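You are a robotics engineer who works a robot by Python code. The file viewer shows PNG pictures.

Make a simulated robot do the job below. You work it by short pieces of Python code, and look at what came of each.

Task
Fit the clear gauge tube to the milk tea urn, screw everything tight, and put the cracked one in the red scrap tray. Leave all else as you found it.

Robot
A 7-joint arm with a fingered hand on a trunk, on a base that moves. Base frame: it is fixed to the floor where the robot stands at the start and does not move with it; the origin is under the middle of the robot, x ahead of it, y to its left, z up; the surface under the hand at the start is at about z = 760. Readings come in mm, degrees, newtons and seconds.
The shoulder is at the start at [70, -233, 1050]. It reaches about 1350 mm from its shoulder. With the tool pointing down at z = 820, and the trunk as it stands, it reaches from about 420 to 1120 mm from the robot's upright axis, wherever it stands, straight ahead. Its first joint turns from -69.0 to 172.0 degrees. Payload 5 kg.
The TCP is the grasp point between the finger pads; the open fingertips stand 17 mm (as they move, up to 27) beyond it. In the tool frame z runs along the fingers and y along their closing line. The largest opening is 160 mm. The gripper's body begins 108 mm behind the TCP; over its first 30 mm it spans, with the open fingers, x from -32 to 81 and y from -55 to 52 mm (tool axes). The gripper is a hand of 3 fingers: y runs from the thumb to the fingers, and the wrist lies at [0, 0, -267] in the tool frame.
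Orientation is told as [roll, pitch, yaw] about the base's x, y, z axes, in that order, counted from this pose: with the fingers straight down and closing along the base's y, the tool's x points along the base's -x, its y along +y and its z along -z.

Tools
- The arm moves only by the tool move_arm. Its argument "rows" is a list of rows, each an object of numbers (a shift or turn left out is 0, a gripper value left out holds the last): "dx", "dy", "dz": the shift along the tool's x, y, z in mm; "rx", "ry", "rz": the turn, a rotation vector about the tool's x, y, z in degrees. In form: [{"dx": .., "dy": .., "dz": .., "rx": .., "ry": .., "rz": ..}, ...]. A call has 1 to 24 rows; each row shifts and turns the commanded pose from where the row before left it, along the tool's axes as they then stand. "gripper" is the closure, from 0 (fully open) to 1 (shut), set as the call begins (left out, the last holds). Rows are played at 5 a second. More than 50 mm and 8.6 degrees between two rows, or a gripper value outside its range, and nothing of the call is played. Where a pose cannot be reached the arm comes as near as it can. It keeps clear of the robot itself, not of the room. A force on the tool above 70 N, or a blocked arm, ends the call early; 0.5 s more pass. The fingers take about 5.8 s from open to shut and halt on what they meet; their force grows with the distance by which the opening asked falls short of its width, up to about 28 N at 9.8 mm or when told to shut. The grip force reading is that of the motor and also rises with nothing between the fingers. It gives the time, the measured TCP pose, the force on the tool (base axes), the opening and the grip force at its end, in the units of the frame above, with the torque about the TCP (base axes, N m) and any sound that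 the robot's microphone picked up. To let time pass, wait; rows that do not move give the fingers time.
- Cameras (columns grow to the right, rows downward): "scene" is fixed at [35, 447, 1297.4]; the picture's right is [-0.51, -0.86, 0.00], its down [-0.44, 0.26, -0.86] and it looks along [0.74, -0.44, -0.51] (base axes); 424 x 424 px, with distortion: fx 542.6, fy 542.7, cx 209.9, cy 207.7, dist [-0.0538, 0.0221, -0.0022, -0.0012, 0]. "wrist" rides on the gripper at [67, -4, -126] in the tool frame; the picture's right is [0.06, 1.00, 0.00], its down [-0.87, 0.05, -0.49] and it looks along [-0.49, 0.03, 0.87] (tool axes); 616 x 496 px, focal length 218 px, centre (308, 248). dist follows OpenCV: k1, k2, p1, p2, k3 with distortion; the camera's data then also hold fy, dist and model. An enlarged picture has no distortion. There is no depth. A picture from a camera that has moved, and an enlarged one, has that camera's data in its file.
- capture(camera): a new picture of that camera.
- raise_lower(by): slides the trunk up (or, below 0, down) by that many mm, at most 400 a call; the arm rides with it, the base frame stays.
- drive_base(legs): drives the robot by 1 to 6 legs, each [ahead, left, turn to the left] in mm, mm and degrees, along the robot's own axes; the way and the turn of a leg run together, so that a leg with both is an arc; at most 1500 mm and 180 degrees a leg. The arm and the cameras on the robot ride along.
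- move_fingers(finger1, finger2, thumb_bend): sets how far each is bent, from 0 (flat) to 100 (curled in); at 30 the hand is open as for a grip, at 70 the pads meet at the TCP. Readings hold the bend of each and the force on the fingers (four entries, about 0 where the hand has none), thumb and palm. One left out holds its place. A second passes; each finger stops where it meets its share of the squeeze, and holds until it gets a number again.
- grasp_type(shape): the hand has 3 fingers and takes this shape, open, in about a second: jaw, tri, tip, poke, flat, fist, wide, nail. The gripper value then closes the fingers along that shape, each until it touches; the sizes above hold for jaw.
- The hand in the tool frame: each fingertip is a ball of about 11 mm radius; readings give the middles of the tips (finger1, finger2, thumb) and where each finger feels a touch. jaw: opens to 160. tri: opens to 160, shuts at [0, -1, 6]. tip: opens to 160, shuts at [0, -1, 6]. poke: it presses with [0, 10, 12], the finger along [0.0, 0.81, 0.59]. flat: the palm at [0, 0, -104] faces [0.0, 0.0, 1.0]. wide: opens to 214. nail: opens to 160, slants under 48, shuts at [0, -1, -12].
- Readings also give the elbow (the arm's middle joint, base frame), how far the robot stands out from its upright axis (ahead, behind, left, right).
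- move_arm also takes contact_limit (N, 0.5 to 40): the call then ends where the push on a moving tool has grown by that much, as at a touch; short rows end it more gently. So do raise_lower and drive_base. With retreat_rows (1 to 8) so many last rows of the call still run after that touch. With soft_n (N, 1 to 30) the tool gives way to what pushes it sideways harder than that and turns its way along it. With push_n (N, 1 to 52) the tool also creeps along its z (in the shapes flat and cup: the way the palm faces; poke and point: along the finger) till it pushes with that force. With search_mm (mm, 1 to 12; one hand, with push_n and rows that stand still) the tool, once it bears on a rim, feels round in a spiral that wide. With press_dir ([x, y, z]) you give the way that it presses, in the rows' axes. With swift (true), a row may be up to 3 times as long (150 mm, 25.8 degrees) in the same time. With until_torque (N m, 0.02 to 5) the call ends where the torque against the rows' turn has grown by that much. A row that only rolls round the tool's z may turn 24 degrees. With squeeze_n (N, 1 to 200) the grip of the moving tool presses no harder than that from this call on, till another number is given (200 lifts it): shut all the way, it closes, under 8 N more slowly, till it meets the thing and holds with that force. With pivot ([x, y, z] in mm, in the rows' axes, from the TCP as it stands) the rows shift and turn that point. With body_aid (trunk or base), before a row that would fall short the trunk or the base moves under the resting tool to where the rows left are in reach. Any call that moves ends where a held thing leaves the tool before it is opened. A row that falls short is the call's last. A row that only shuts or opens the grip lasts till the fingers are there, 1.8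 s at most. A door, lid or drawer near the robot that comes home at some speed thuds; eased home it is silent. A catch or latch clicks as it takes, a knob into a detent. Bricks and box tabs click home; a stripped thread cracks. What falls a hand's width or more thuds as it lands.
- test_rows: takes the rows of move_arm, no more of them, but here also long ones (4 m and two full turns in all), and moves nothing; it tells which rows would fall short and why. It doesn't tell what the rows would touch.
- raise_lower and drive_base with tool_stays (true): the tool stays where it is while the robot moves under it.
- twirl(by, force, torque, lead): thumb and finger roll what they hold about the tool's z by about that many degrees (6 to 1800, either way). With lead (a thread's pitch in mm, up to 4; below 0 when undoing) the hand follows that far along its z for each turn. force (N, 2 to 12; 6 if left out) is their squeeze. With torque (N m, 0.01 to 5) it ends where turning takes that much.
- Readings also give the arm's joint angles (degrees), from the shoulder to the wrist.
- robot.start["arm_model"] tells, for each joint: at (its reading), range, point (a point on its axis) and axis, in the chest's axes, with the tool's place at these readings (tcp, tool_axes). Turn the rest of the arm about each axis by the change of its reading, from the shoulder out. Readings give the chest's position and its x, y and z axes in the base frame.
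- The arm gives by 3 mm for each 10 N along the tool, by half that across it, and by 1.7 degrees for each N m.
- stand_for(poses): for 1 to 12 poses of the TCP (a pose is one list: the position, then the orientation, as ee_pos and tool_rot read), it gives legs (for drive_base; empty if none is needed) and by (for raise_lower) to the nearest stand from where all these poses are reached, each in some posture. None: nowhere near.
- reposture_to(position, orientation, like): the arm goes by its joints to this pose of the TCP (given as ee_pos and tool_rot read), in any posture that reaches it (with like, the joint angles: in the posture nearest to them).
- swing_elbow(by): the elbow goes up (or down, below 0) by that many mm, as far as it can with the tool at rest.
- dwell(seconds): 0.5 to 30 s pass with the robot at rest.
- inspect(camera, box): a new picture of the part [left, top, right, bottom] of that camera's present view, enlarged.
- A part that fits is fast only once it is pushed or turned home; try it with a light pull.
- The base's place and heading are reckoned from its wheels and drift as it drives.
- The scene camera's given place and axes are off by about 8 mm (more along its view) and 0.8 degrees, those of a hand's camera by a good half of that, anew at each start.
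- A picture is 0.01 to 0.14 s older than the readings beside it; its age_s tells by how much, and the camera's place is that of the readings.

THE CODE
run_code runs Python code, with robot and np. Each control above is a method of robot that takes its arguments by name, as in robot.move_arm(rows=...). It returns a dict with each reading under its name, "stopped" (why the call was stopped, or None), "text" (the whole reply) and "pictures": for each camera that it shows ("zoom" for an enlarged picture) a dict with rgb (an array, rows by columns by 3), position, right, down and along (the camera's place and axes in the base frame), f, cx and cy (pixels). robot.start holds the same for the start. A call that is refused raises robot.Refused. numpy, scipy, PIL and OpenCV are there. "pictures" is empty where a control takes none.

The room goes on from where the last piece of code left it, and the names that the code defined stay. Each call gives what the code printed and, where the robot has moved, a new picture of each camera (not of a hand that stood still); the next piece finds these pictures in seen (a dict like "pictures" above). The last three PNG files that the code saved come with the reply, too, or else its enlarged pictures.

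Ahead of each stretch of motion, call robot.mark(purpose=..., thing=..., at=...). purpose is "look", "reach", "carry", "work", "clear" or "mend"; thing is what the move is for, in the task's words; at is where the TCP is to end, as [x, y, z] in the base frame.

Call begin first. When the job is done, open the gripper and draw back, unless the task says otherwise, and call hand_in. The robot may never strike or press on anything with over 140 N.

Request:
begin()

```text
The code runs in /workdir/runs/start0.
clock: 0.0
ee_pos: [547.8, 212.1, 1078.2]
tool_rot: [0.1, 0.1, 0.0]
wrist_force: [-0.3, 0.1, 0.1]
moment: [0.01, -0.01, -0.04]
gripper_width: 159.6
grip_force: 0.1
shape: jaw
bend: [30.0, 30.0, 30.0]
finger forces: [0.0, 0.0, 0.0, 0.1, 0.0, 0.1]
fingertips: [[15.7, 89.6, 6.7], [-14.9, 89.6, 6.3], [0.4, -92.4, 5.1]]
joint angles: [132.1, 2.6, -90.4, 99.3, -83.7, 41.6, 99.0]
elbow: [488.0, -220.4, 1428.8]
trunk travel left (down, up): [-440.0, 500.0]
robot x, y, heading: [-0.2, 1.6, 0.0]
stands out: [606.0, 280.0, 315.0, 313.0]
chest position: [4.2, -2.1, 1049.3]
chest axes: [[1.0, 0.0, -0.0039], [0.0, 1.0, 0.0011], [0.0039, -0.0011, 1.0]]
at 0 s; pictures: scene, wrist
```

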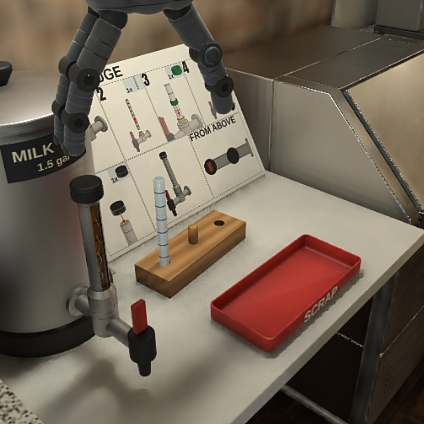

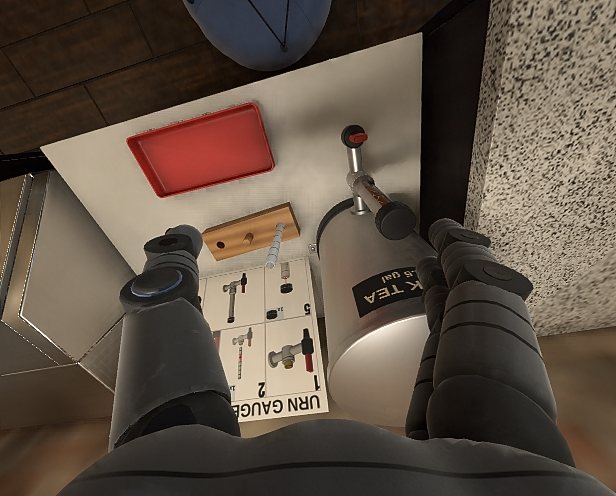

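```python
from PIL import Image
import json
print({k:v for k,v in robot.start.items() if k not in('pictures','text')})
def save(p,name):
    Image.fromarray(p['rgb']).save(name)
r=robot.inspect(camera='scene',box=[80,40,280,240])
z=r['pictures']['zoom']; print({k:v for k,v in z.items() if k!='rgb'}, z['rgb'].shape)
save(z,'a.png')
r=robot.inspect(camera='scene',box=[20,160,240,380]); save(r['pictures']['zoom'],'b.png')
r=robot.inspect(camera='wrist',box=[180,250,350,420]); z=r['pictures']['zoom']; Image.fromarray(z['rgb'][::-1,::-1]).save('c.png')
for c in robot.start['pictures']: print({k:v for k,v in robot.start['pictures'][c].items() if k!='rgb'})
```

```text
{'stopped': None, 'clock': 0.0, 'ee_pos': [547.8, 212.1, 1078.2], 'tool_rot': [0.1, 0.1, 0.0], 'wrist_force': [-0.3, 0.1, 0.1], 'moment': [0.01, -0.01, -0.04], 'gripper_width': 159.6, 'grip_force': 0.1, 'shape': 'jaw', 'bend': [30.0, 30.0, 30.0], 'finger forces': [0.0, 0.0, 0.0, 0.1, 0.0, 0.1], 'fingertips': [[15.7, 89.6, 6.7], [-14.9, 89.6, 6.3], [0.4, -92.4, 5.1]], 'joint angles': [132.1, 2.6, -90.4, 99.3, -83.7, 41.6, 99.0], 'elbow': [488.0, -220.4, 1428.8], 'trunk travel left (down, up)': [-440.0, 500.0], 'robot x, y, heading': [-0.2, 1.6, 0.0], 'stands out': [606.0, 280.0, 315.0, 313.0], 'chest position': [4.2, -2.1, 1049.3], 'chest axes': [[1.0, 0.0, -0.0039], [0.0, 1.0, 0.0011], [0.0039, -0.0011, 1.0]], 'arm_model': {'at': [132.13, 2.6, -90.35, 99.31, -83.67, 41.57, 98.98], 'range': [[-66.0, 170.0], [-23.0, 147.0], [-147.0, 147.0], [2.0, 144.0], [-84.0, 84.0], [-115.0, 115.0], [-172.0, 172.0]], 'point': [[65.9, -144.1, 1.0], [65.9, -232.1, 1.0], [190.3, -239.6, 114.4], [482.0, -219.5, 379.9], [474.8, 206.2, 369.4], [537.0, 215.8, 299.3], [537.3, 215.8, 244.3]], 'axis': [[0.0, -1.0, 0.0011], [0.6736, -0.0008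, -0.7391], [0.7383, -0.0447, 0.673], [-0.6734, 0.0069, 0.7392], [0.7347, 0.1175, 0.6682], [-0.156, 0.9878, -0.0022], [0.0066, -0.0012, -1.0]], 'slides': [False, False, False, False, False, False, False], 'tcp': [538.7, 215.5, 32.6], 'tool_axes': [[-1.0, 0.0, -0.0066], [0.0, 1.0, -0.0012], [0.0066, -0.0012, -1.0]]}}
{'position': array([  35. ,  447. , 1297.4]), 'right': array([-0.5098, -0.8603,  0.    ]), 'down': array([-0.4415,  0.2616, -0.8583]), 'along': array([ 0.7384, -0.4375, -0.5132]), 'f': 1144.0, 'cx': 275.3, 'cy': 355.3, 'age_s': 0.043} (424, 424, 3)
{'position': array([  35. ,  447. , 1297.4]), 'right': array([-0.5098, -0.8603,  0.    ]), 'down': array([-0.4415,  0.2616, -0.8583]), 'along': array([ 0.7384, -0.4375, -0.5132]), 'f': 542.6, 'cx': 209.9, 'cy': 207.7, 'fy': 542.7, 'dist': array([-0.0538,  0.0221, -0.0022, -0.0012,  0.    ]), 'model': 'radial', 'age_s': 0.043}
{'position': array([ 480.7,  208.1, 1204.2]), 'right': array([-0.0633,  0.998 ,  0.0016]), 'down': array([0.8696, 0.0544, 0.4907]), 'along': array([ 0.4897,  0.0324, -0.8713]), 'f': 217.6, 'cx': 308.0, 'cy': 248.0, 'age_s': 0.041}
at 0 s; pictures: a.png, b.png, c.png
```

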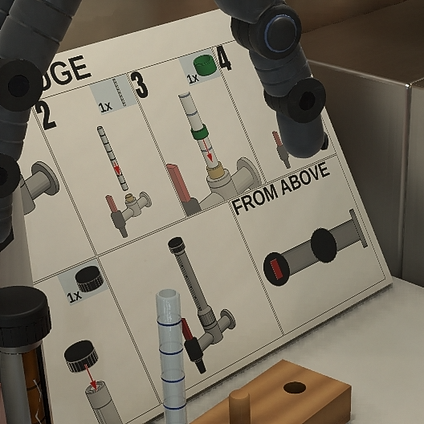

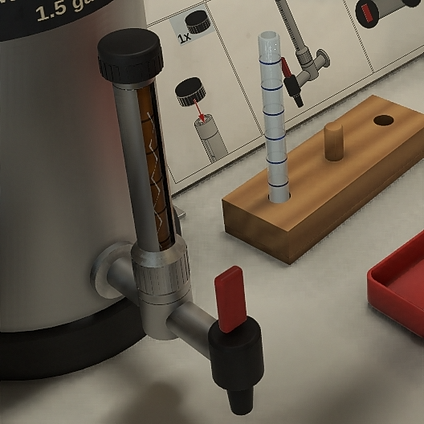

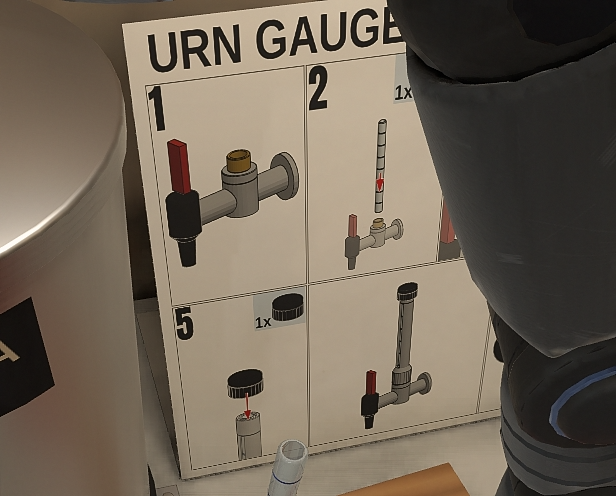

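```python
def zoom(cam,box,name,flip=False,scale=2):
    r=robot.inspect(camera=cam,box=box); z=r['pictures']['zoom']
    im=Image.fromarray(z['rgb'][::-1,::-1] if flip else z['rgb'])
    im=im.resize((int(im.width*scale),int(im.height*scale)),Image.LANCZOS); im.save(name); return z
zoom('scene',[135,55,225,145],'a.png')
zoom('scene',[180,90,270,180],'b.png')
zoom('scene',[140,140,220,220],'c.png')
```

```text
at 0 s; pictures: a.png, b.png, c.png
```

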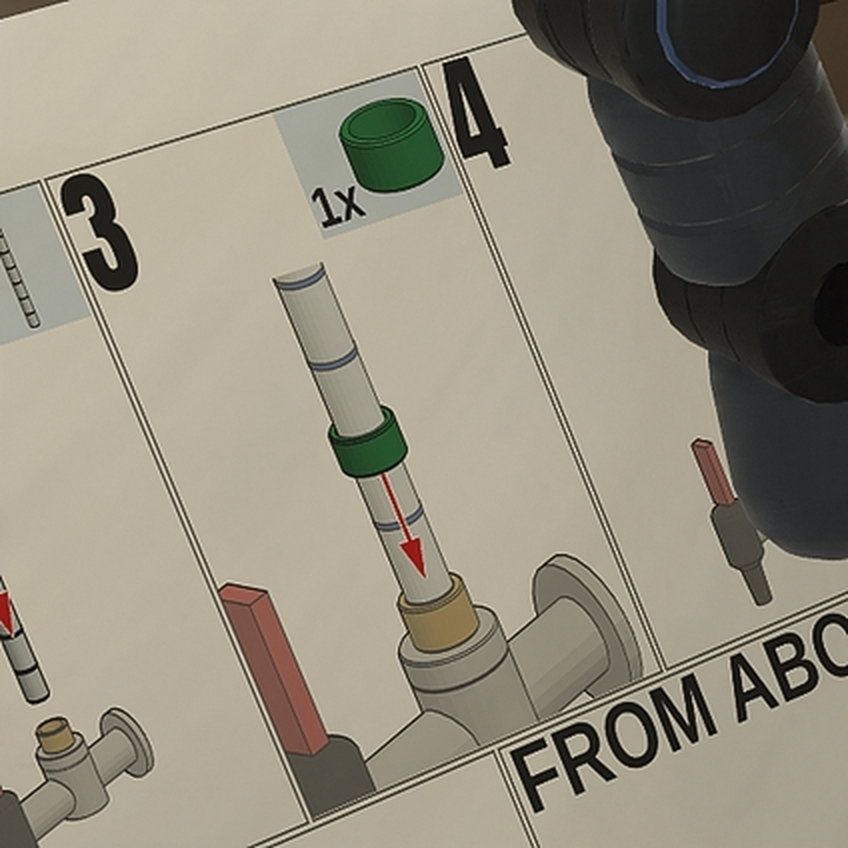

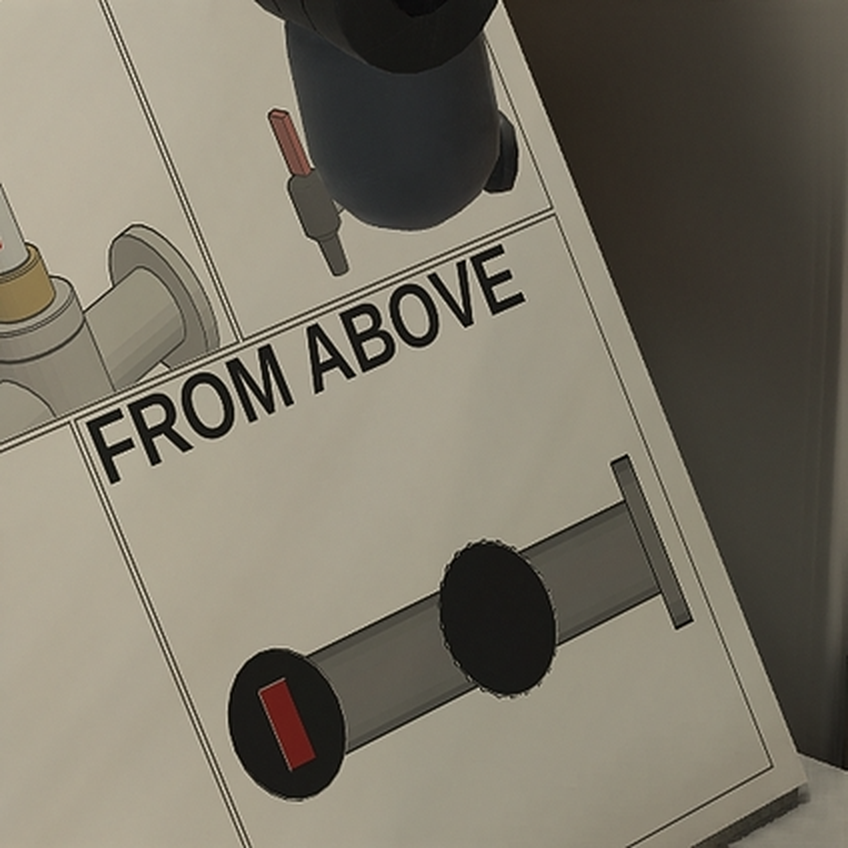

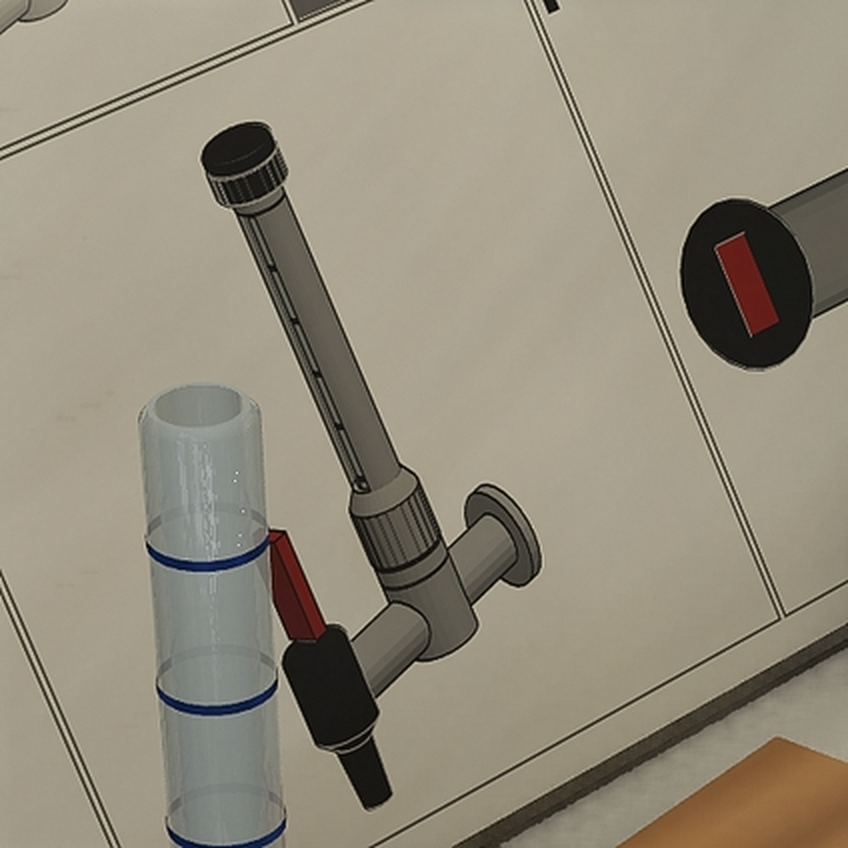

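```python
zw1=zoom('wrist',[310,115,465,240+0],'a.png',scale=1.5)
zw2=zoom('wrist',[190,185,314,285],'b.png',scale=1.5)
zs1=zoom('scene',[55,265,145,355],'c.png')
```

```text
at 0 s; pictures: a.png, b.png, c.png
```

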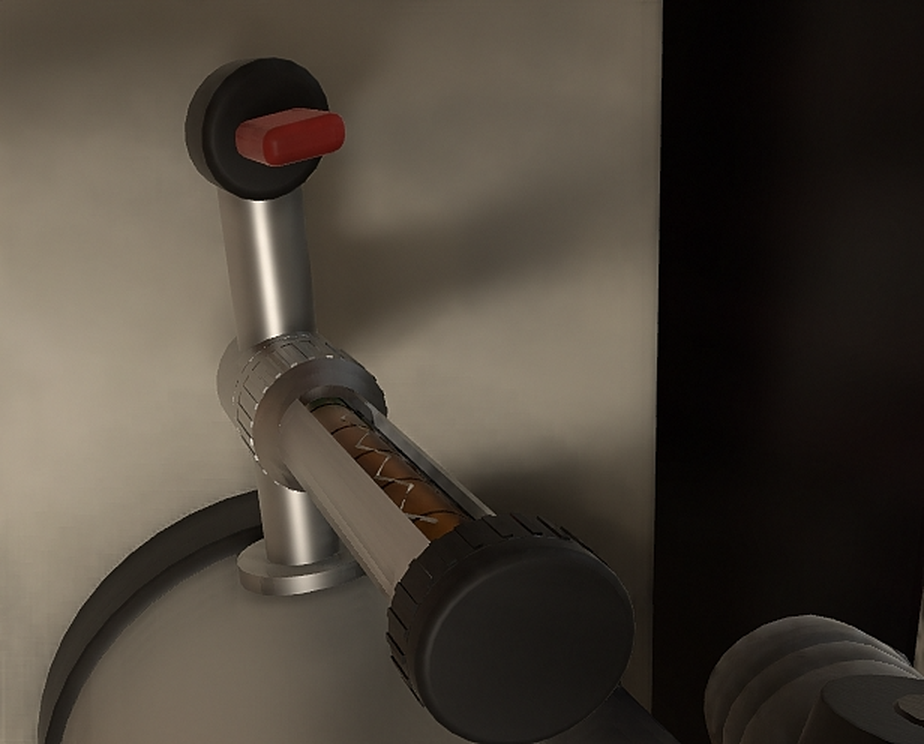

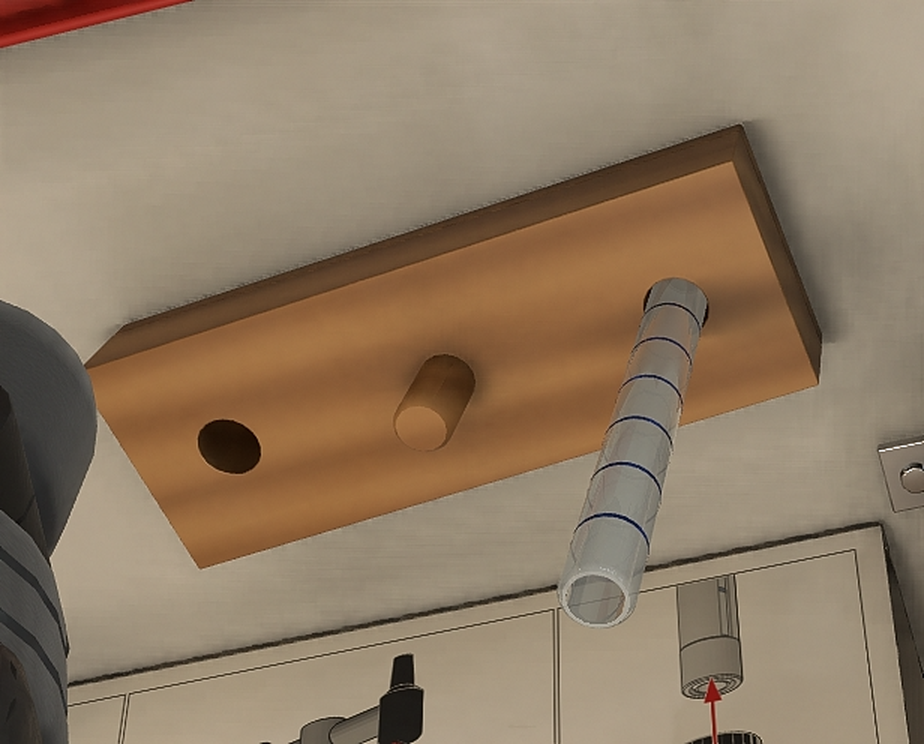

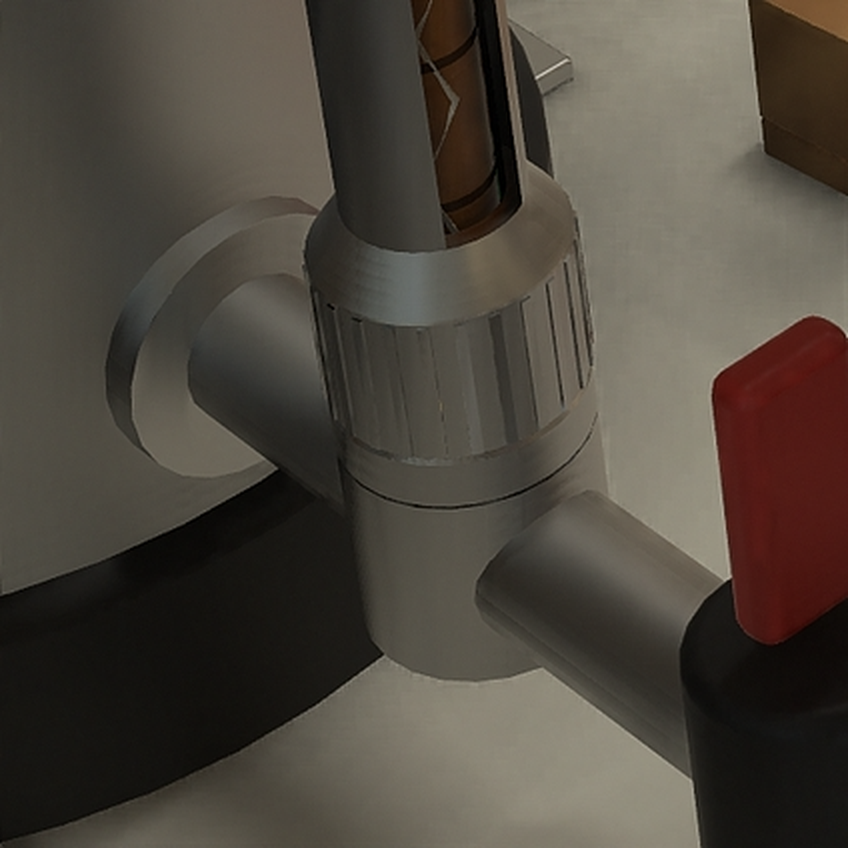

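```python
import cv2
from scipy.spatial.transform import Rotation as Rot
def ray(p,u,v,scale=1):
    u=(u+0.5)/scale-0.5; v=(v+0.5)/scale-0.5
    if 'dist' in p and p.get('dist') is not None:
        K=np.array([[p['f'],0,p['cx']],[0,p.get('fy',p['f']),p['cy']],[0,0,1]])
        x,y=cv2.undistortPoints(np.array([[[u,v]]],float),K,np.array(p['dist'],float))[0,0]
    else:
        x=(u-p['cx'])/p['f']; y=(v-p['cy'])/p['f']
    d=np.array(p['along'])+x*np.array(p['right'])+y*np.array(p['down'])
    return np.array(p['position'],float), d/np.linalg.norm(d)
def tri(*rays):
    A=np.zeros((3,3));b=np.zeros(3)
    for o,d in rays:
        M=np.eye(3)-np.outer(d,d);A+=M;b+=M@o
    X=np.linalg.solve(A,b)
    return X.round(1),[round(float(np.linalg.norm(np.cross(X-o,d))),1) for o,d in rays]
def atz(r,z):
    o,d=r; return (o+d*(z-o[2])/d[2]).round(1)
def proj(p,X,scale=1):
    d=np.array(X,float)-p['position']
    z=d@p['along']
    return ((p['cx']+p['f']*(d@p['right'])/z+0.5)*scale-0.5,(p['cy']+p['f']*(d@p['down'])/z+0.5)*scale-0.5)
zs2=zoom('scene',[50,160,130,240],'a.png')
zw3=zoom('wrist',[335,165,438,248],'b.png',scale=1.5)
zs3=zoom('scene',[125,170,255,300],'c.png')
for z in (zs2,zw3,zs3): print({k:v for k,v in z.items() if k!='rgb'})
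```

```text
{'position': array([  35. ,  447. , 1297.4]), 'right': array([-0.5098, -0.8603,  0.    ]), 'down': array([-0.4415,  0.2616, -0.8583]), 'along': array([ 0.7384, -0.4375, -0.5132]), 'f': 2855.8, 'cx': 844.8, 'cy': 252.0, 'age_s': 0.043}
{'position': array([ 480.7,  208.1, 1204.2]), 'right': array([-0.0633,  0.998 ,  0.0016]), 'down': array([0.8696, 0.0544, 0.4907]), 'along': array([ 0.4897,  0.0324, -0.8713]), 'f': 1300.6, 'cx': -161.1, 'cy': 496.0, 'age_s': 0.041}
{'position': array([  35. ,  447. , 1297.4]), 'right': array([-0.5098, -0.8603,  0.    ]), 'down': array([-0.4415,  0.2616, -0.8583]), 'along': array([ 0.7384, -0.4375, -0.5132]), 'f': 1765.0, 'cx': 276.8, 'cy': 122.5, 'age_s': 0.043}
at 0 s; pictures: a.png, b.png, c.png
```

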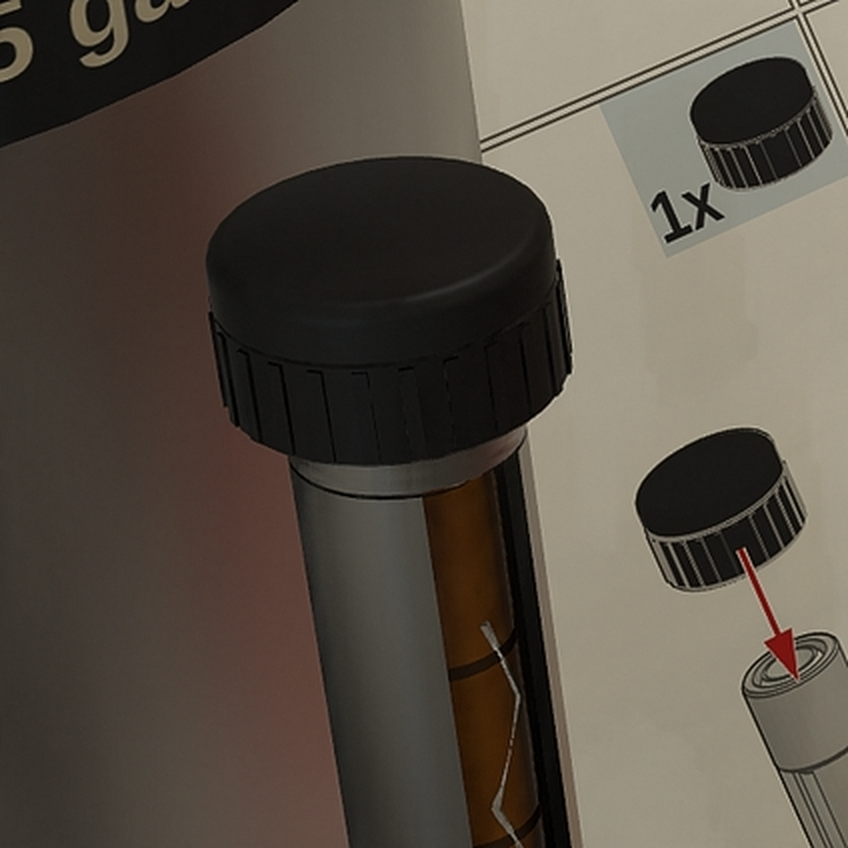

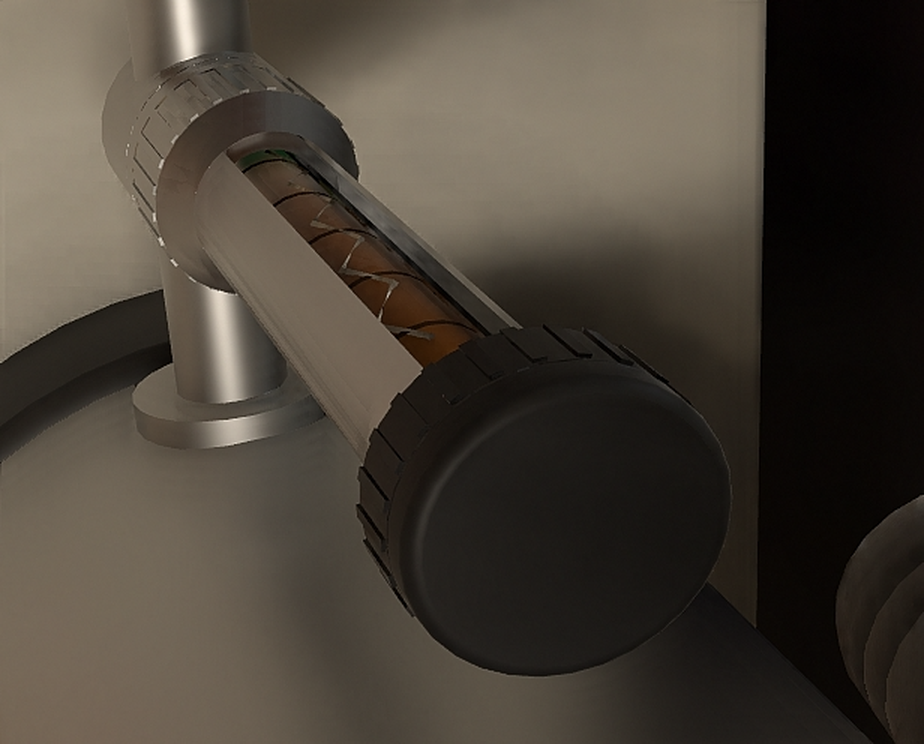

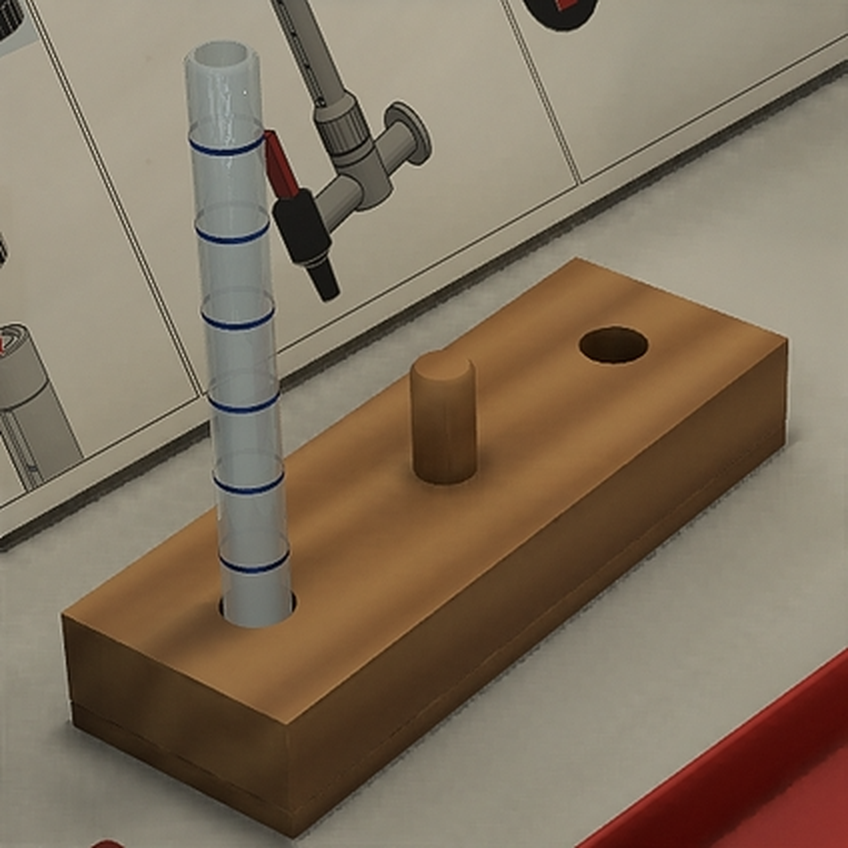

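```python
S0=robot.start['pictures']['scene'];W0=robot.start['pictures']['wrist']
pairs={
'cap':((zs2,380,236,2),(zw3,572,529,1.5)),
'tubetop':((zs3,221,54,2),(zw2,595,598,1.5)),
'tubehole':((zs3,258,606,2),(zw2,676,307,1.5)),
'pegtop':((zs3,443,365,2),(zw2,421,428,1.5)),
'hole':((zs3,614,345,2),(zw2,229,446,1.5)),
'c1':((zs3,289,724,2),(zw2,732,162,1.5)),
'c2':((zs3,62,613,2),(zw2,818,383,1.5)),
'c3':((zs3,577,257,2),(zw2,201,569,1.5)),
'c4':((zs3,788,339,2),(zw2,84,369,1.5)),
'c1b':((zs3,294,839,2),(zw2,741,124,1.5)),
'lever':((zs1,778,355,2),(zw1,308,138,1.5)),
'tray1':((S0,211,305,1),(W0,275,168,1)),
'tray2':((S0,270,341,1),(W0,256,101,1)),
'tray3':((S0,363,260,1),(W0,126,139,1)),
'tray4':((S0,305,234,1),(W0,159,197,1)),
}
for k,(a,b) in pairs.items(): print(k,tri(ray(*a),ray(*b)))
o=np.array(S0['position'])
def size(X,px,z,s): return px/s/z['f']*((np.array(X)-z['position'])@z['along'])
X=tri(*[ray(*a) for a in pairs['cap']])[0]; print('cap d',size(X,355,zs2,2),'guard',size(X,240,zs2,2))
X=tri(*[ray(*a) for a in pairs['tubetop']])[0]; print('tube d',size(X,76,zs3,2))
X=tri(*[ray(*a) for a in pairs['pegtop']])[0]; print('peg d',size(X,64,zs3,2))
X=tri(*[ray(*a) for a in pairs['hole']])[0]; print('hole d',size(X,69,zs3,2))
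zs4=zoom('scene',[0,0,240,240],'a.png')
zw4=zoom('wrist',[280,170,480,420],'b.png',scale=1.5)
```

```text
cap (array([ 554.9,  297.4, 1017. ]), [0.3, 0.3])
tubetop (array([662.4, 162.2, 937.1]), [1.9, 1.9])
tubehole (array([666.2, 160.4, 784.1]), [3.5, 3.5])
pegtop (array([691. ,  95. , 817.8]), [3.8, 3.8])
hole (array([717.4,  29. , 787.3]), [4.4, 4.4])
c1 (array([622.7, 174.8, 783.5]), [4.1, 4.1])
c2 (array([687.4, 201.9, 784.4]), [2.9, 2.9])
c3 (array([760.2,  15.2, 788.5]), [4.6, 4.6])
c4 (array([693.9,  -9.8, 788.6]), [5.8, 5.8])
c1b (array([623.2, 174.7, 748.6]), [4.0, 4.0])
lever (array([489.4, 277.3, 884.9]), [2.7, 2.7])
tray1 (array([550.8, 146.4, 776.9]), [6.0, 6.0])
tray2 (array([448.4, 116.1, 775.9]), [6.1, 6.1])
tray3 (array([ 520.1, -122.3,  770.7]), [7.5, 7.5])
tray4 (array([621.4, -84.7, 778.1]), [5.7, 5.7])
cap d 36.87270313047132 guard 24.928024651586245
tube d 16.637715898016996
peg d 16.036643535410764
hole d 18.54091533144476
at 0 s; pictures: a.png, b.png
```

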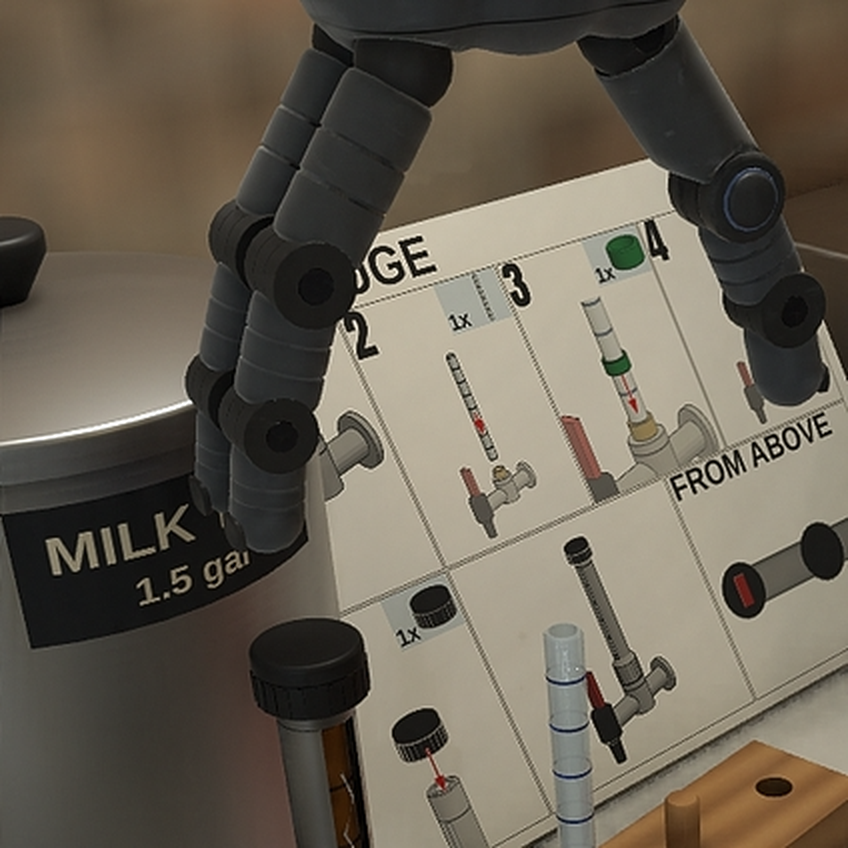

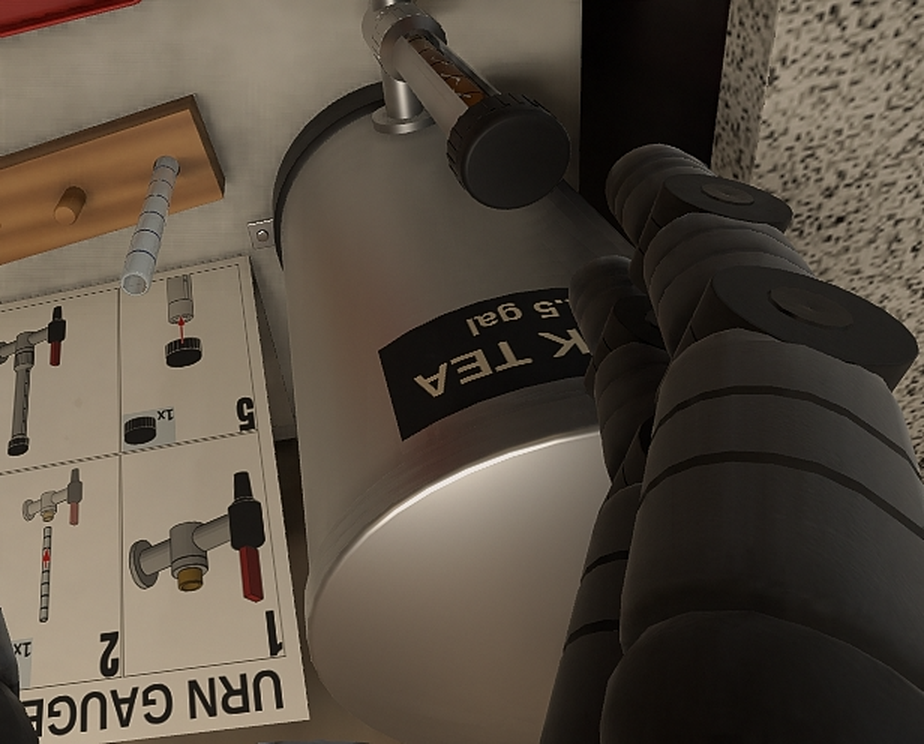

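```python
R0=np.diag([-1.,1,-1])
def Rtool(rpy): return Rot.from_euler('xyz',rpy,degrees=True).as_matrix()@R0
st=robot.start
tips=[np.array(st['ee_pos'])+Rtool(st['tool_rot'])@np.array(t) for t in st['fingertips']]
print(tips)
from PIL import ImageDraw
def overlay(z,items,name,scale=2,gain=1.0):
    rgb=(255*(z['rgb']/255.)**(1/gain)).astype(np.uint8)
    im=Image.fromarray(rgb); im=im.resize((int(im.width*scale),int(im.height*scale)),Image.LANCZOS); d=ImageDraw.Draw(im)
    for it in items:
        if it[0]=='ball':
            X=np.array(it[1],float); v=X-z['position']; v/=np.linalg.norm(v); a=np.cross(v,[0.1,0.2,1]);a/=np.linalg.norm(a);b=np.cross(v,a)
            pts=[proj(z,X+it[2]*(np.cos(t)*a+np.sin(t)*b),scale) for t in np.linspace(0,2*np.pi,60)]
            d.line(pts,fill=(255,0,0))
        elif it[0]=='circ':
            X=np.array(it[1],float)
            pts=[proj(z,X+it[2]*np.array([np.cos(t),np.sin(t),0]),scale) for t in np.linspace(0,2*np.pi,90)]
            d.line(pts,fill=it[3] if len(it)>3 else (0,255,0))
        elif it[0]=='line':
            d.line([proj(z,x,scale) for x in it[1]],fill=(255,255,0))
    im.save(name)
zs5=zoom('scene',[35,95,115,175],'a.png'); overlay(zs5,[('ball',t,11) for t in tips],'a.png',gain=1.6)
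zs6=zoom('scene',[180,55,260,135],'b.png'); overlay(zs6,[('ball',t,11) for t in tips],'b.png',gain=1.6)
overlay(W0,[('ball',t,11) for t in tips],'c.png',gain=1.6)
```

```text
[array([ 532.08860317,  301.71155723, 1071.68380325]), array([ 562.68925469,  301.7108591 , 1072.03039498]), array([ 547.39081798,  119.70904191, 1072.93944557])]
at 0 s; pictures: a.png, b.png, c.png
```

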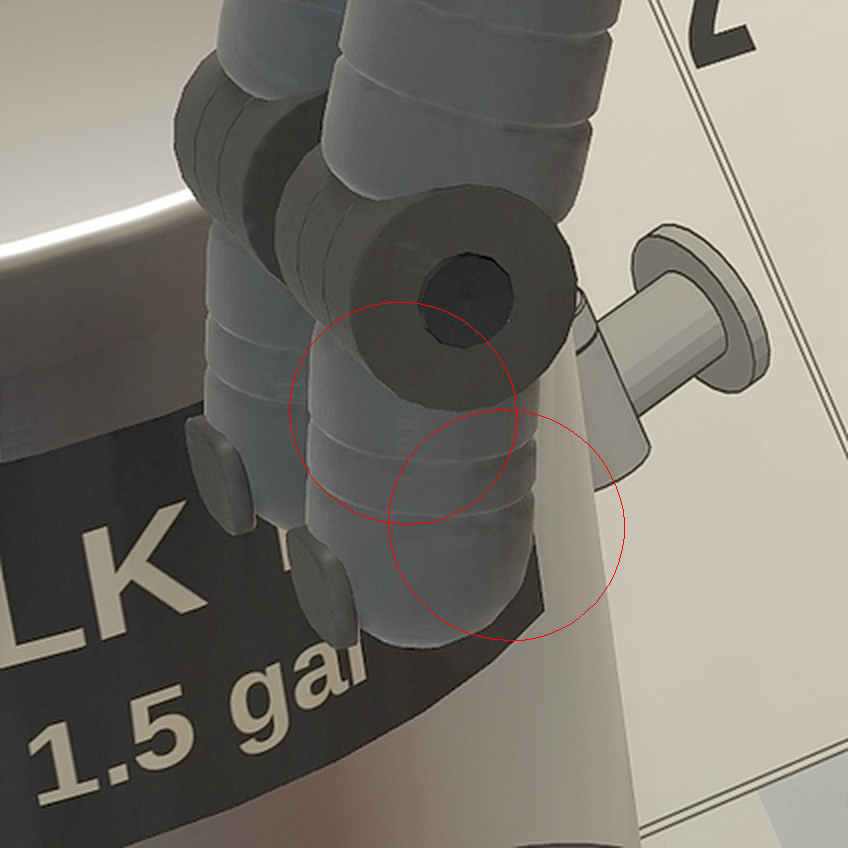

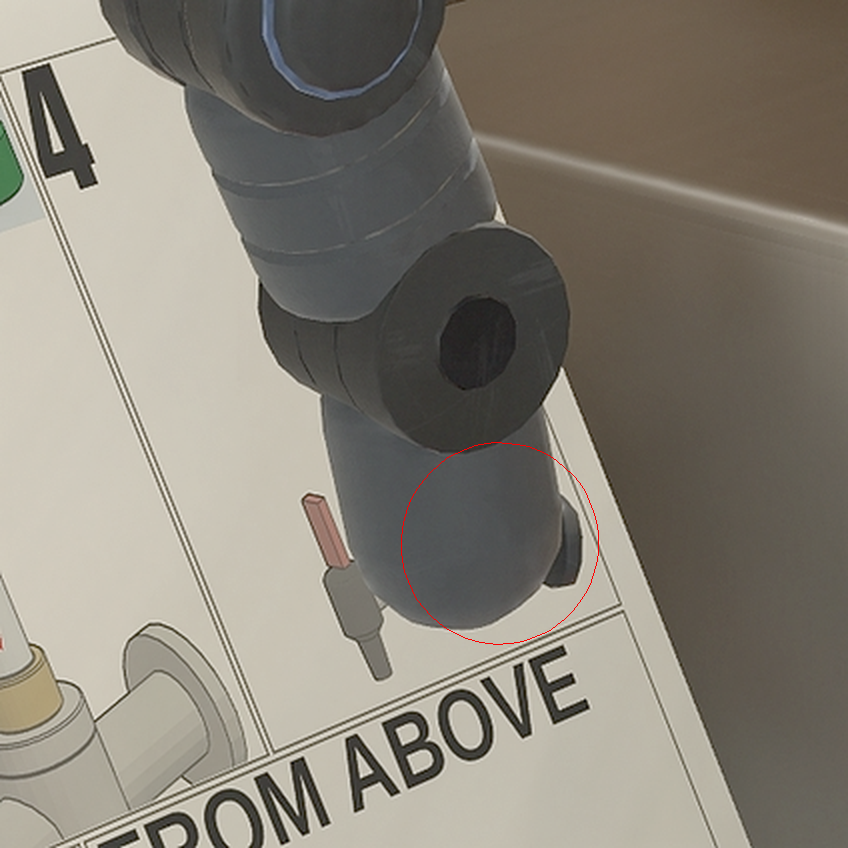

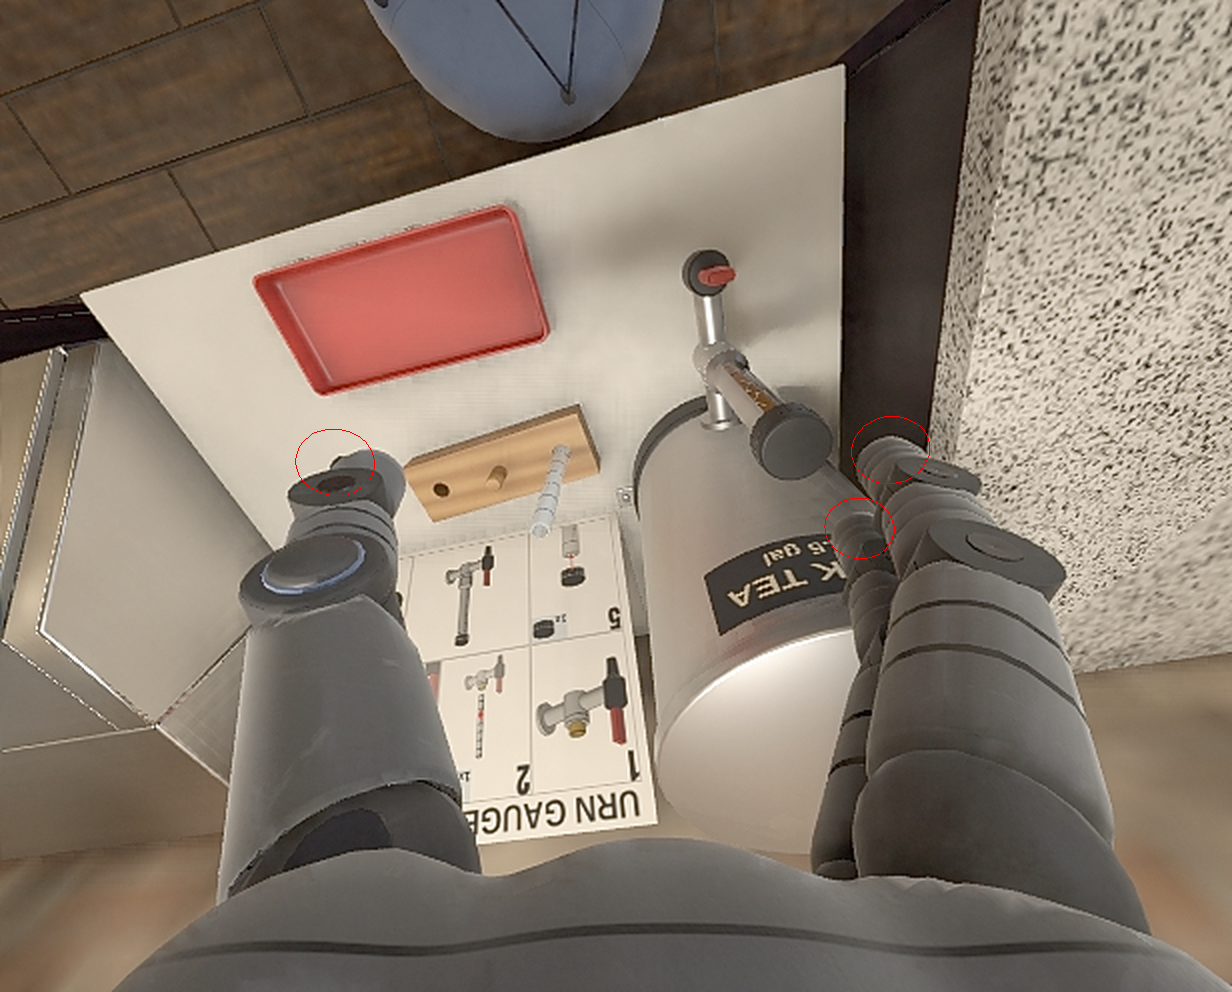

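```python
tips=[np.array(st['ee_pos'])+Rtool(st['tool_rot'])@np.array(t) for t in [[15,90.5,6],[-15,90.5,6],[0,-92,5]]]
zw5=zoom('wrist',[130,205,233,288],'a.png'); overlay(zw5,[('ball',t,11) for t in tips],'a.png',gain=1.6,scale=1.5)
zw6=zoom('wrist',[390,200,493,283],'b.png'); overlay(zw6,[('ball',t,11) for t in tips],'b.png',gain=1.6,scale=1.5)
```

```text
at 0 s; pictures: a.png, b.png
```

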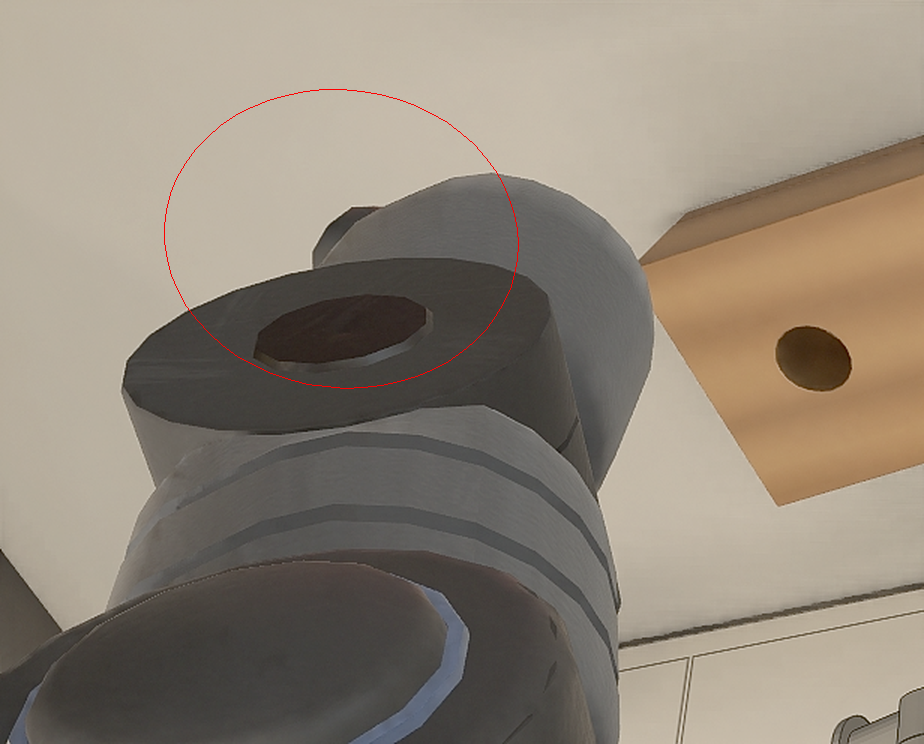

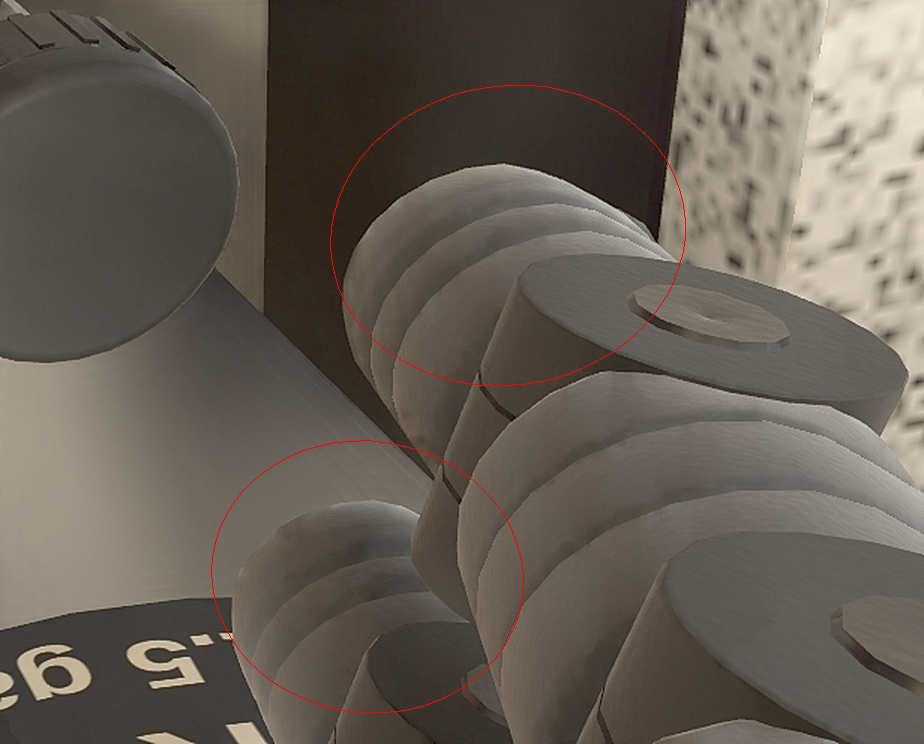

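```python
from scipy.optimize import least_squares
CAL={'s':np.zeros(6),'w':np.zeros(6)}
def kind(p): return 's' if np.linalg.norm(np.array(p['position'])-S0['position'])<30 else 'w'
def cor(p,c=None):
    c=CAL[kind(p)] if c is None else c
    M=np.array([p['right'],p['down'],p['along']],float).T
    U,_,Vt=np.linalg.svd(M);M=U@Vt
    M2=M@Rot.from_rotvec(np.radians(c[3:])).as_matrix()
    q=dict(p);q['position']=np.array(p['position'])+M@c[:3];q['right'],q['down'],q['along']=M2.T
    return q
OBS=[]  # (name, pic,u,v,scale, sigma_mm)
for k,(a,b) in pairs.items():
    s=2.5 if k.startswith('tray') else (1.2 if k in('lever','cap') else 0.4)
    OBS+= [(k,*a,s),(k,*b,s)]
KNOWN={'f1':tips[0],'f2':tips[1],'th':tips[2]}
OBS+=[('f1',zs5,420,535,2,0.7),('th',zs6,455,523,2,0.7),('f1',zw6,510,310,1.5,1),('f2',zw6,380,634,1.5,1),('th',zw5,481,322,1.5,1)]
def CONS(P):
    r=[]
    zs=[P[k][2] for k in('c1','c2','c3','c4','hole','tubehole')]
    r+=list((np.array(zs)-np.mean(zs))/0.2)
    r+=list((P['c1']-P['c1b'])[:2]/0.2)
    r.append((P['c1b'][2]-760)/4)
    return r
def solve(verbose=True):
    names=sorted({o[0] for o in OBS}-set(KNOWN))
    x0=list(CAL['s'])+list(CAL['w'])
    for n in names:
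        rs=[ray(cor(o[1]),*o[2:5]) for o in OBS if o[0]==n]
        x0+=list(tri(*rs)[0]) if len(rs)>1 else list(rs[0][0]+rs[0][1]*400)
    def f(x,show=False):
        C={'s':x[:6],'w':x[6:12]}
        P=dict(KNOWN);P.update({n:x[12+3*i:15+3*i] for i,n in enumerate(names)})
        r=[]
        for n,p,u,v,s,sg in OBS:
            q=cor(p,C[kind(p)]); o,d=ray(q,u,v,s)
            e=(P[n]-o)-d*((P[n]-o)@d); r+=list(e/sg)
            if show and np.linalg.norm(e)>1.5*sg: print('res',n,kind(p),e.round(1))
        r+=list(C['s']/[6,6,10,.6,.6,.6])+list(C['w']/[4,4,6,.4,.4,.4])
        r+=CONS(P)
        return np.array(r)
    sol=least_squares(f,np.array(x0,float))
    x=sol.x; CAL['s']=x[:6];CAL['w']=x[6:12]
    cov=np.linalg.pinv(sol.jac.T@sol.jac); sd=np.sqrt(np.diag(cov))
    P={n:x[12+3*i:15+3*i] for i,n in enumerate(names)}
    if verbose:
        f(x,True);print('cost',sol.cost,'s',x[:6].round(2),sd[:6].round(2),'w',x[6:12].round(2),sd[6:12].round(2))
        for i,n in enumerate(names): print(n,P[n].round(1),sd[12+3*i:15+3*i].round(1))
    return P
P=solve()
```

```text
res c4 s [-0.   0.5 -0.5]
cost 11.706739335724224 s [ 2.66 -2.43 15.09 -0.13  0.04  0.77] [2.93 2.38 3.   0.22 0.27 0.21] w [-3.46 -4.96 -7.92  0.05 -0.49  0.1 ] [1.15 1.01 1.06 0.3  0.26 0.22]
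c1 [615.7 170.6 790.5] [2.  1.3 2.3]
c1b [615.7 170.7 757.1] [2.1 1.3 2.4]
c2 [680.4 196.6 790.5] [2.4 1.4 2.3]
c3 [755.1   9.4 790.5] [3.2 2.3 2.3]
c4 [688.5 -14.8 790.6] [2.7 2.3 2.3]
cap [ 547.4  292.  1021.2] [1.6 1.1 1.7]
hole [711.3  24.3 790.5] [2.8 2.1 2.3]
lever [482.9 272.6 893.3] [1.6 1.2 2.3]
pegtop [685.2  90.  821. ] [2.5 1.6 2.3]
tray1 [543.8 143.7 785.5] [3.4 2.6 5.4]
tray2 [442.7 115.5 786.7] [2.8 2.8 5. ]
tray3 [ 511.9 -118.4  780.3] [3.6 5.3 5.7]
tray4 [612.9 -84.7 784.9] [4.8 5.5 6.3]
tubehole [658.9 155.9 790.5] [2.3 1.4 2.3]
tubetop [657.8 156.4 938.2] [1.8 1.  1.5]
at 0 s; pictures: none, as the robot has not moved
```

```python
def fitcirc(obs,x0,fixz=None):
    def f(x):
        z=x[2] if fixz is None else fixz
        r=[]
        for p,u,v,s in obs:
            o,d=ray(cor(p),u,v,s); X=o+d*(z-o[2])/d[2]; r.append(np.hypot(*(X[:2]-x[:2]))-x[3])
        return r
    s=least_squares(f,x0); return s.x.round(1),np.round(s.fun,1)
print(fitcirc([(zs4,0,444,2),(zs4,100,430,2),(zs4,185,402,2),(zs4,80,252,2),(zs4,200,264,2),(zw4,595,431,1.5),(zw4,480,467,1.5),(zw4,380,527,1.5),(zw4,311,615,1.5),(zw4,340,700,1.5)],[700,340,1070,100]))
def heightat(p,u,v,s,xy):
    o,d=ray(cor(p),u,v,s); t=((np.array(xy)-o[:2])@d[:2])/(d[:2]@d[:2]); X=o+t*d
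    n=np.array([-d[1],d[0]]);n/=np.linalg.norm(n)
    return round(X[2],1), round(float((X[:2]-xy)@n),1)
G=P['cap'][:2]
for nm,a in dict(capL=(zs2,207,270,2),capR=(zs2,553,222,2),capbL=(zs2,224,402,2),capbR=(zs2,572,360,2),gL=(zs2,291,462,2),gR=(zs2,527,432,2),nutTL=(zs1,304,262,2),nutTR=(zs1,578,225,2),nutBL=(zs1,327,405,2),nutBR=(zs1,594,365,2),seamL=(zs1,337,447,2),seamR=(zs1,600,412,2),g2L=(zs1,333,200,2),g2R=(zs1,525,175,2)).items(): print(nm,heightat(*a,G))
# card
for a,b in [((S0,266,172,1),None),((S0,183,44,1),None)]: print(atz(ray(cor(a[0]),*a[1:]),758))
print('card TL',ray(cor(W0),329,412), atz(ray(cor(W0),305,257),758))
print('table',[atz(ray(cor(W0),u,v),758) for u,v in[(41,147),(422,33),(420,215)]],atz(ray(cor(S0),424,228),758))
```

```text
(array([ 691.7,  335. , 1082.5,   96. ]), array([-1.2,  1. , -2. ,  2. , -3.7,  1.6,  0.5, -0.2,  2. , -0.1]))
capL (np.float64(1020.3), 17.2)
capR (np.float64(1020.6), -17.0)
capbL (np.float64(1005.2), 17.7)
capbR (np.float64(1004.6), -17.1)
gL (np.float64(997.1), 12.1)
gR (np.float64(996.8), -11.7)
nutTL (np.float64(874.6), 17.7)
nutTR (np.float64(872.9), -17.0)
nutBL (np.float64(850.7), 17.8)
nutBR (np.float64(849.3), -16.8)
seamL (np.float64(843.3), 17.4)
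seamR (np.float64(841.1), -16.8)
g2L (np.float64(883.5), 12.9)
g2R (np.float64(882.2), -11.2)
[ 872.6 -194.1  758. ]
[1915.8 -561.4  758. ]
card TL (array([ 472.72589769,  204.12406224, 1208.65735852]), array([ 0.90741845,  0.12734607, -0.40046815])) [751.2 210.6 758. ]
table [array([ 537.2, -301.3,  758. ]), array([339.8, 368.2, 758. ]), array([628.4, 455.7, 758. ])] [ 543.4 -305.1  758. ]
at 0 s; pictures: none, as the robot has not moved
```

```python
def totool(X,r): return (Rtool(r['tool_rot']).T@(np.array(X)-r['ee_pos'])).round(1)
for nm,a,b in [('f1mid',(zs4,316,285,2),(W0,995,545,2)),('f1dist',(zs4,282,438,2),(W0,938,473,2)),('thmid',(zs4,755,195,2),(W0,313,565,2)),('thdist',(zs4,797,312,2),(W0,337,483,2))]:
    X,e=tri(ray(cor(a[0]),*a[1:]),ray(cor(b[0]),*b[1:])); print(nm,totool(X,st),e)
for nm,a,x in [('f1base',(zs4,408,62,2),27),('thbase',(zs4,640,20,2),12)]:
    o,d=ray(cor(a[0]),*a[1:]); t=(st['ee_pos'][0]-x-o[0])/d[0]; print(nm,totool(o+t*d,st))
print([m for m in dir(robot) if not m.startswith('_')])
print(robot.test_rows(rows=[{'dy':80,'dz':60},{'rz':40},{'rz':-120},{'rz':60,'dz':-200}])['text'])
```

```text
f1mid [ 27.8  71.2 -58.9] [0.8, 0.8]
f1dist [ 25.7  85.7 -19.2] [0.2, 0.2]
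thmid [ 14.9 -69.4 -58.9] [1.2, 1.2]
thdist [ 12.3 -86.7 -19.2] [0.7, 0.7]
f1base [  27.2   40.1 -112. ]
thbase [  12.2  -35.2 -112.3]
['Refused', 'start']
every row is in reach
fingertips at the last pose, as now bent (base frame): [[501.0, 374.0, 1212.0], [529.0, 384.0, 1212.0], [577.0, 208.0, 1214.0]]
at 0 s; pictures: scene, wrist
```

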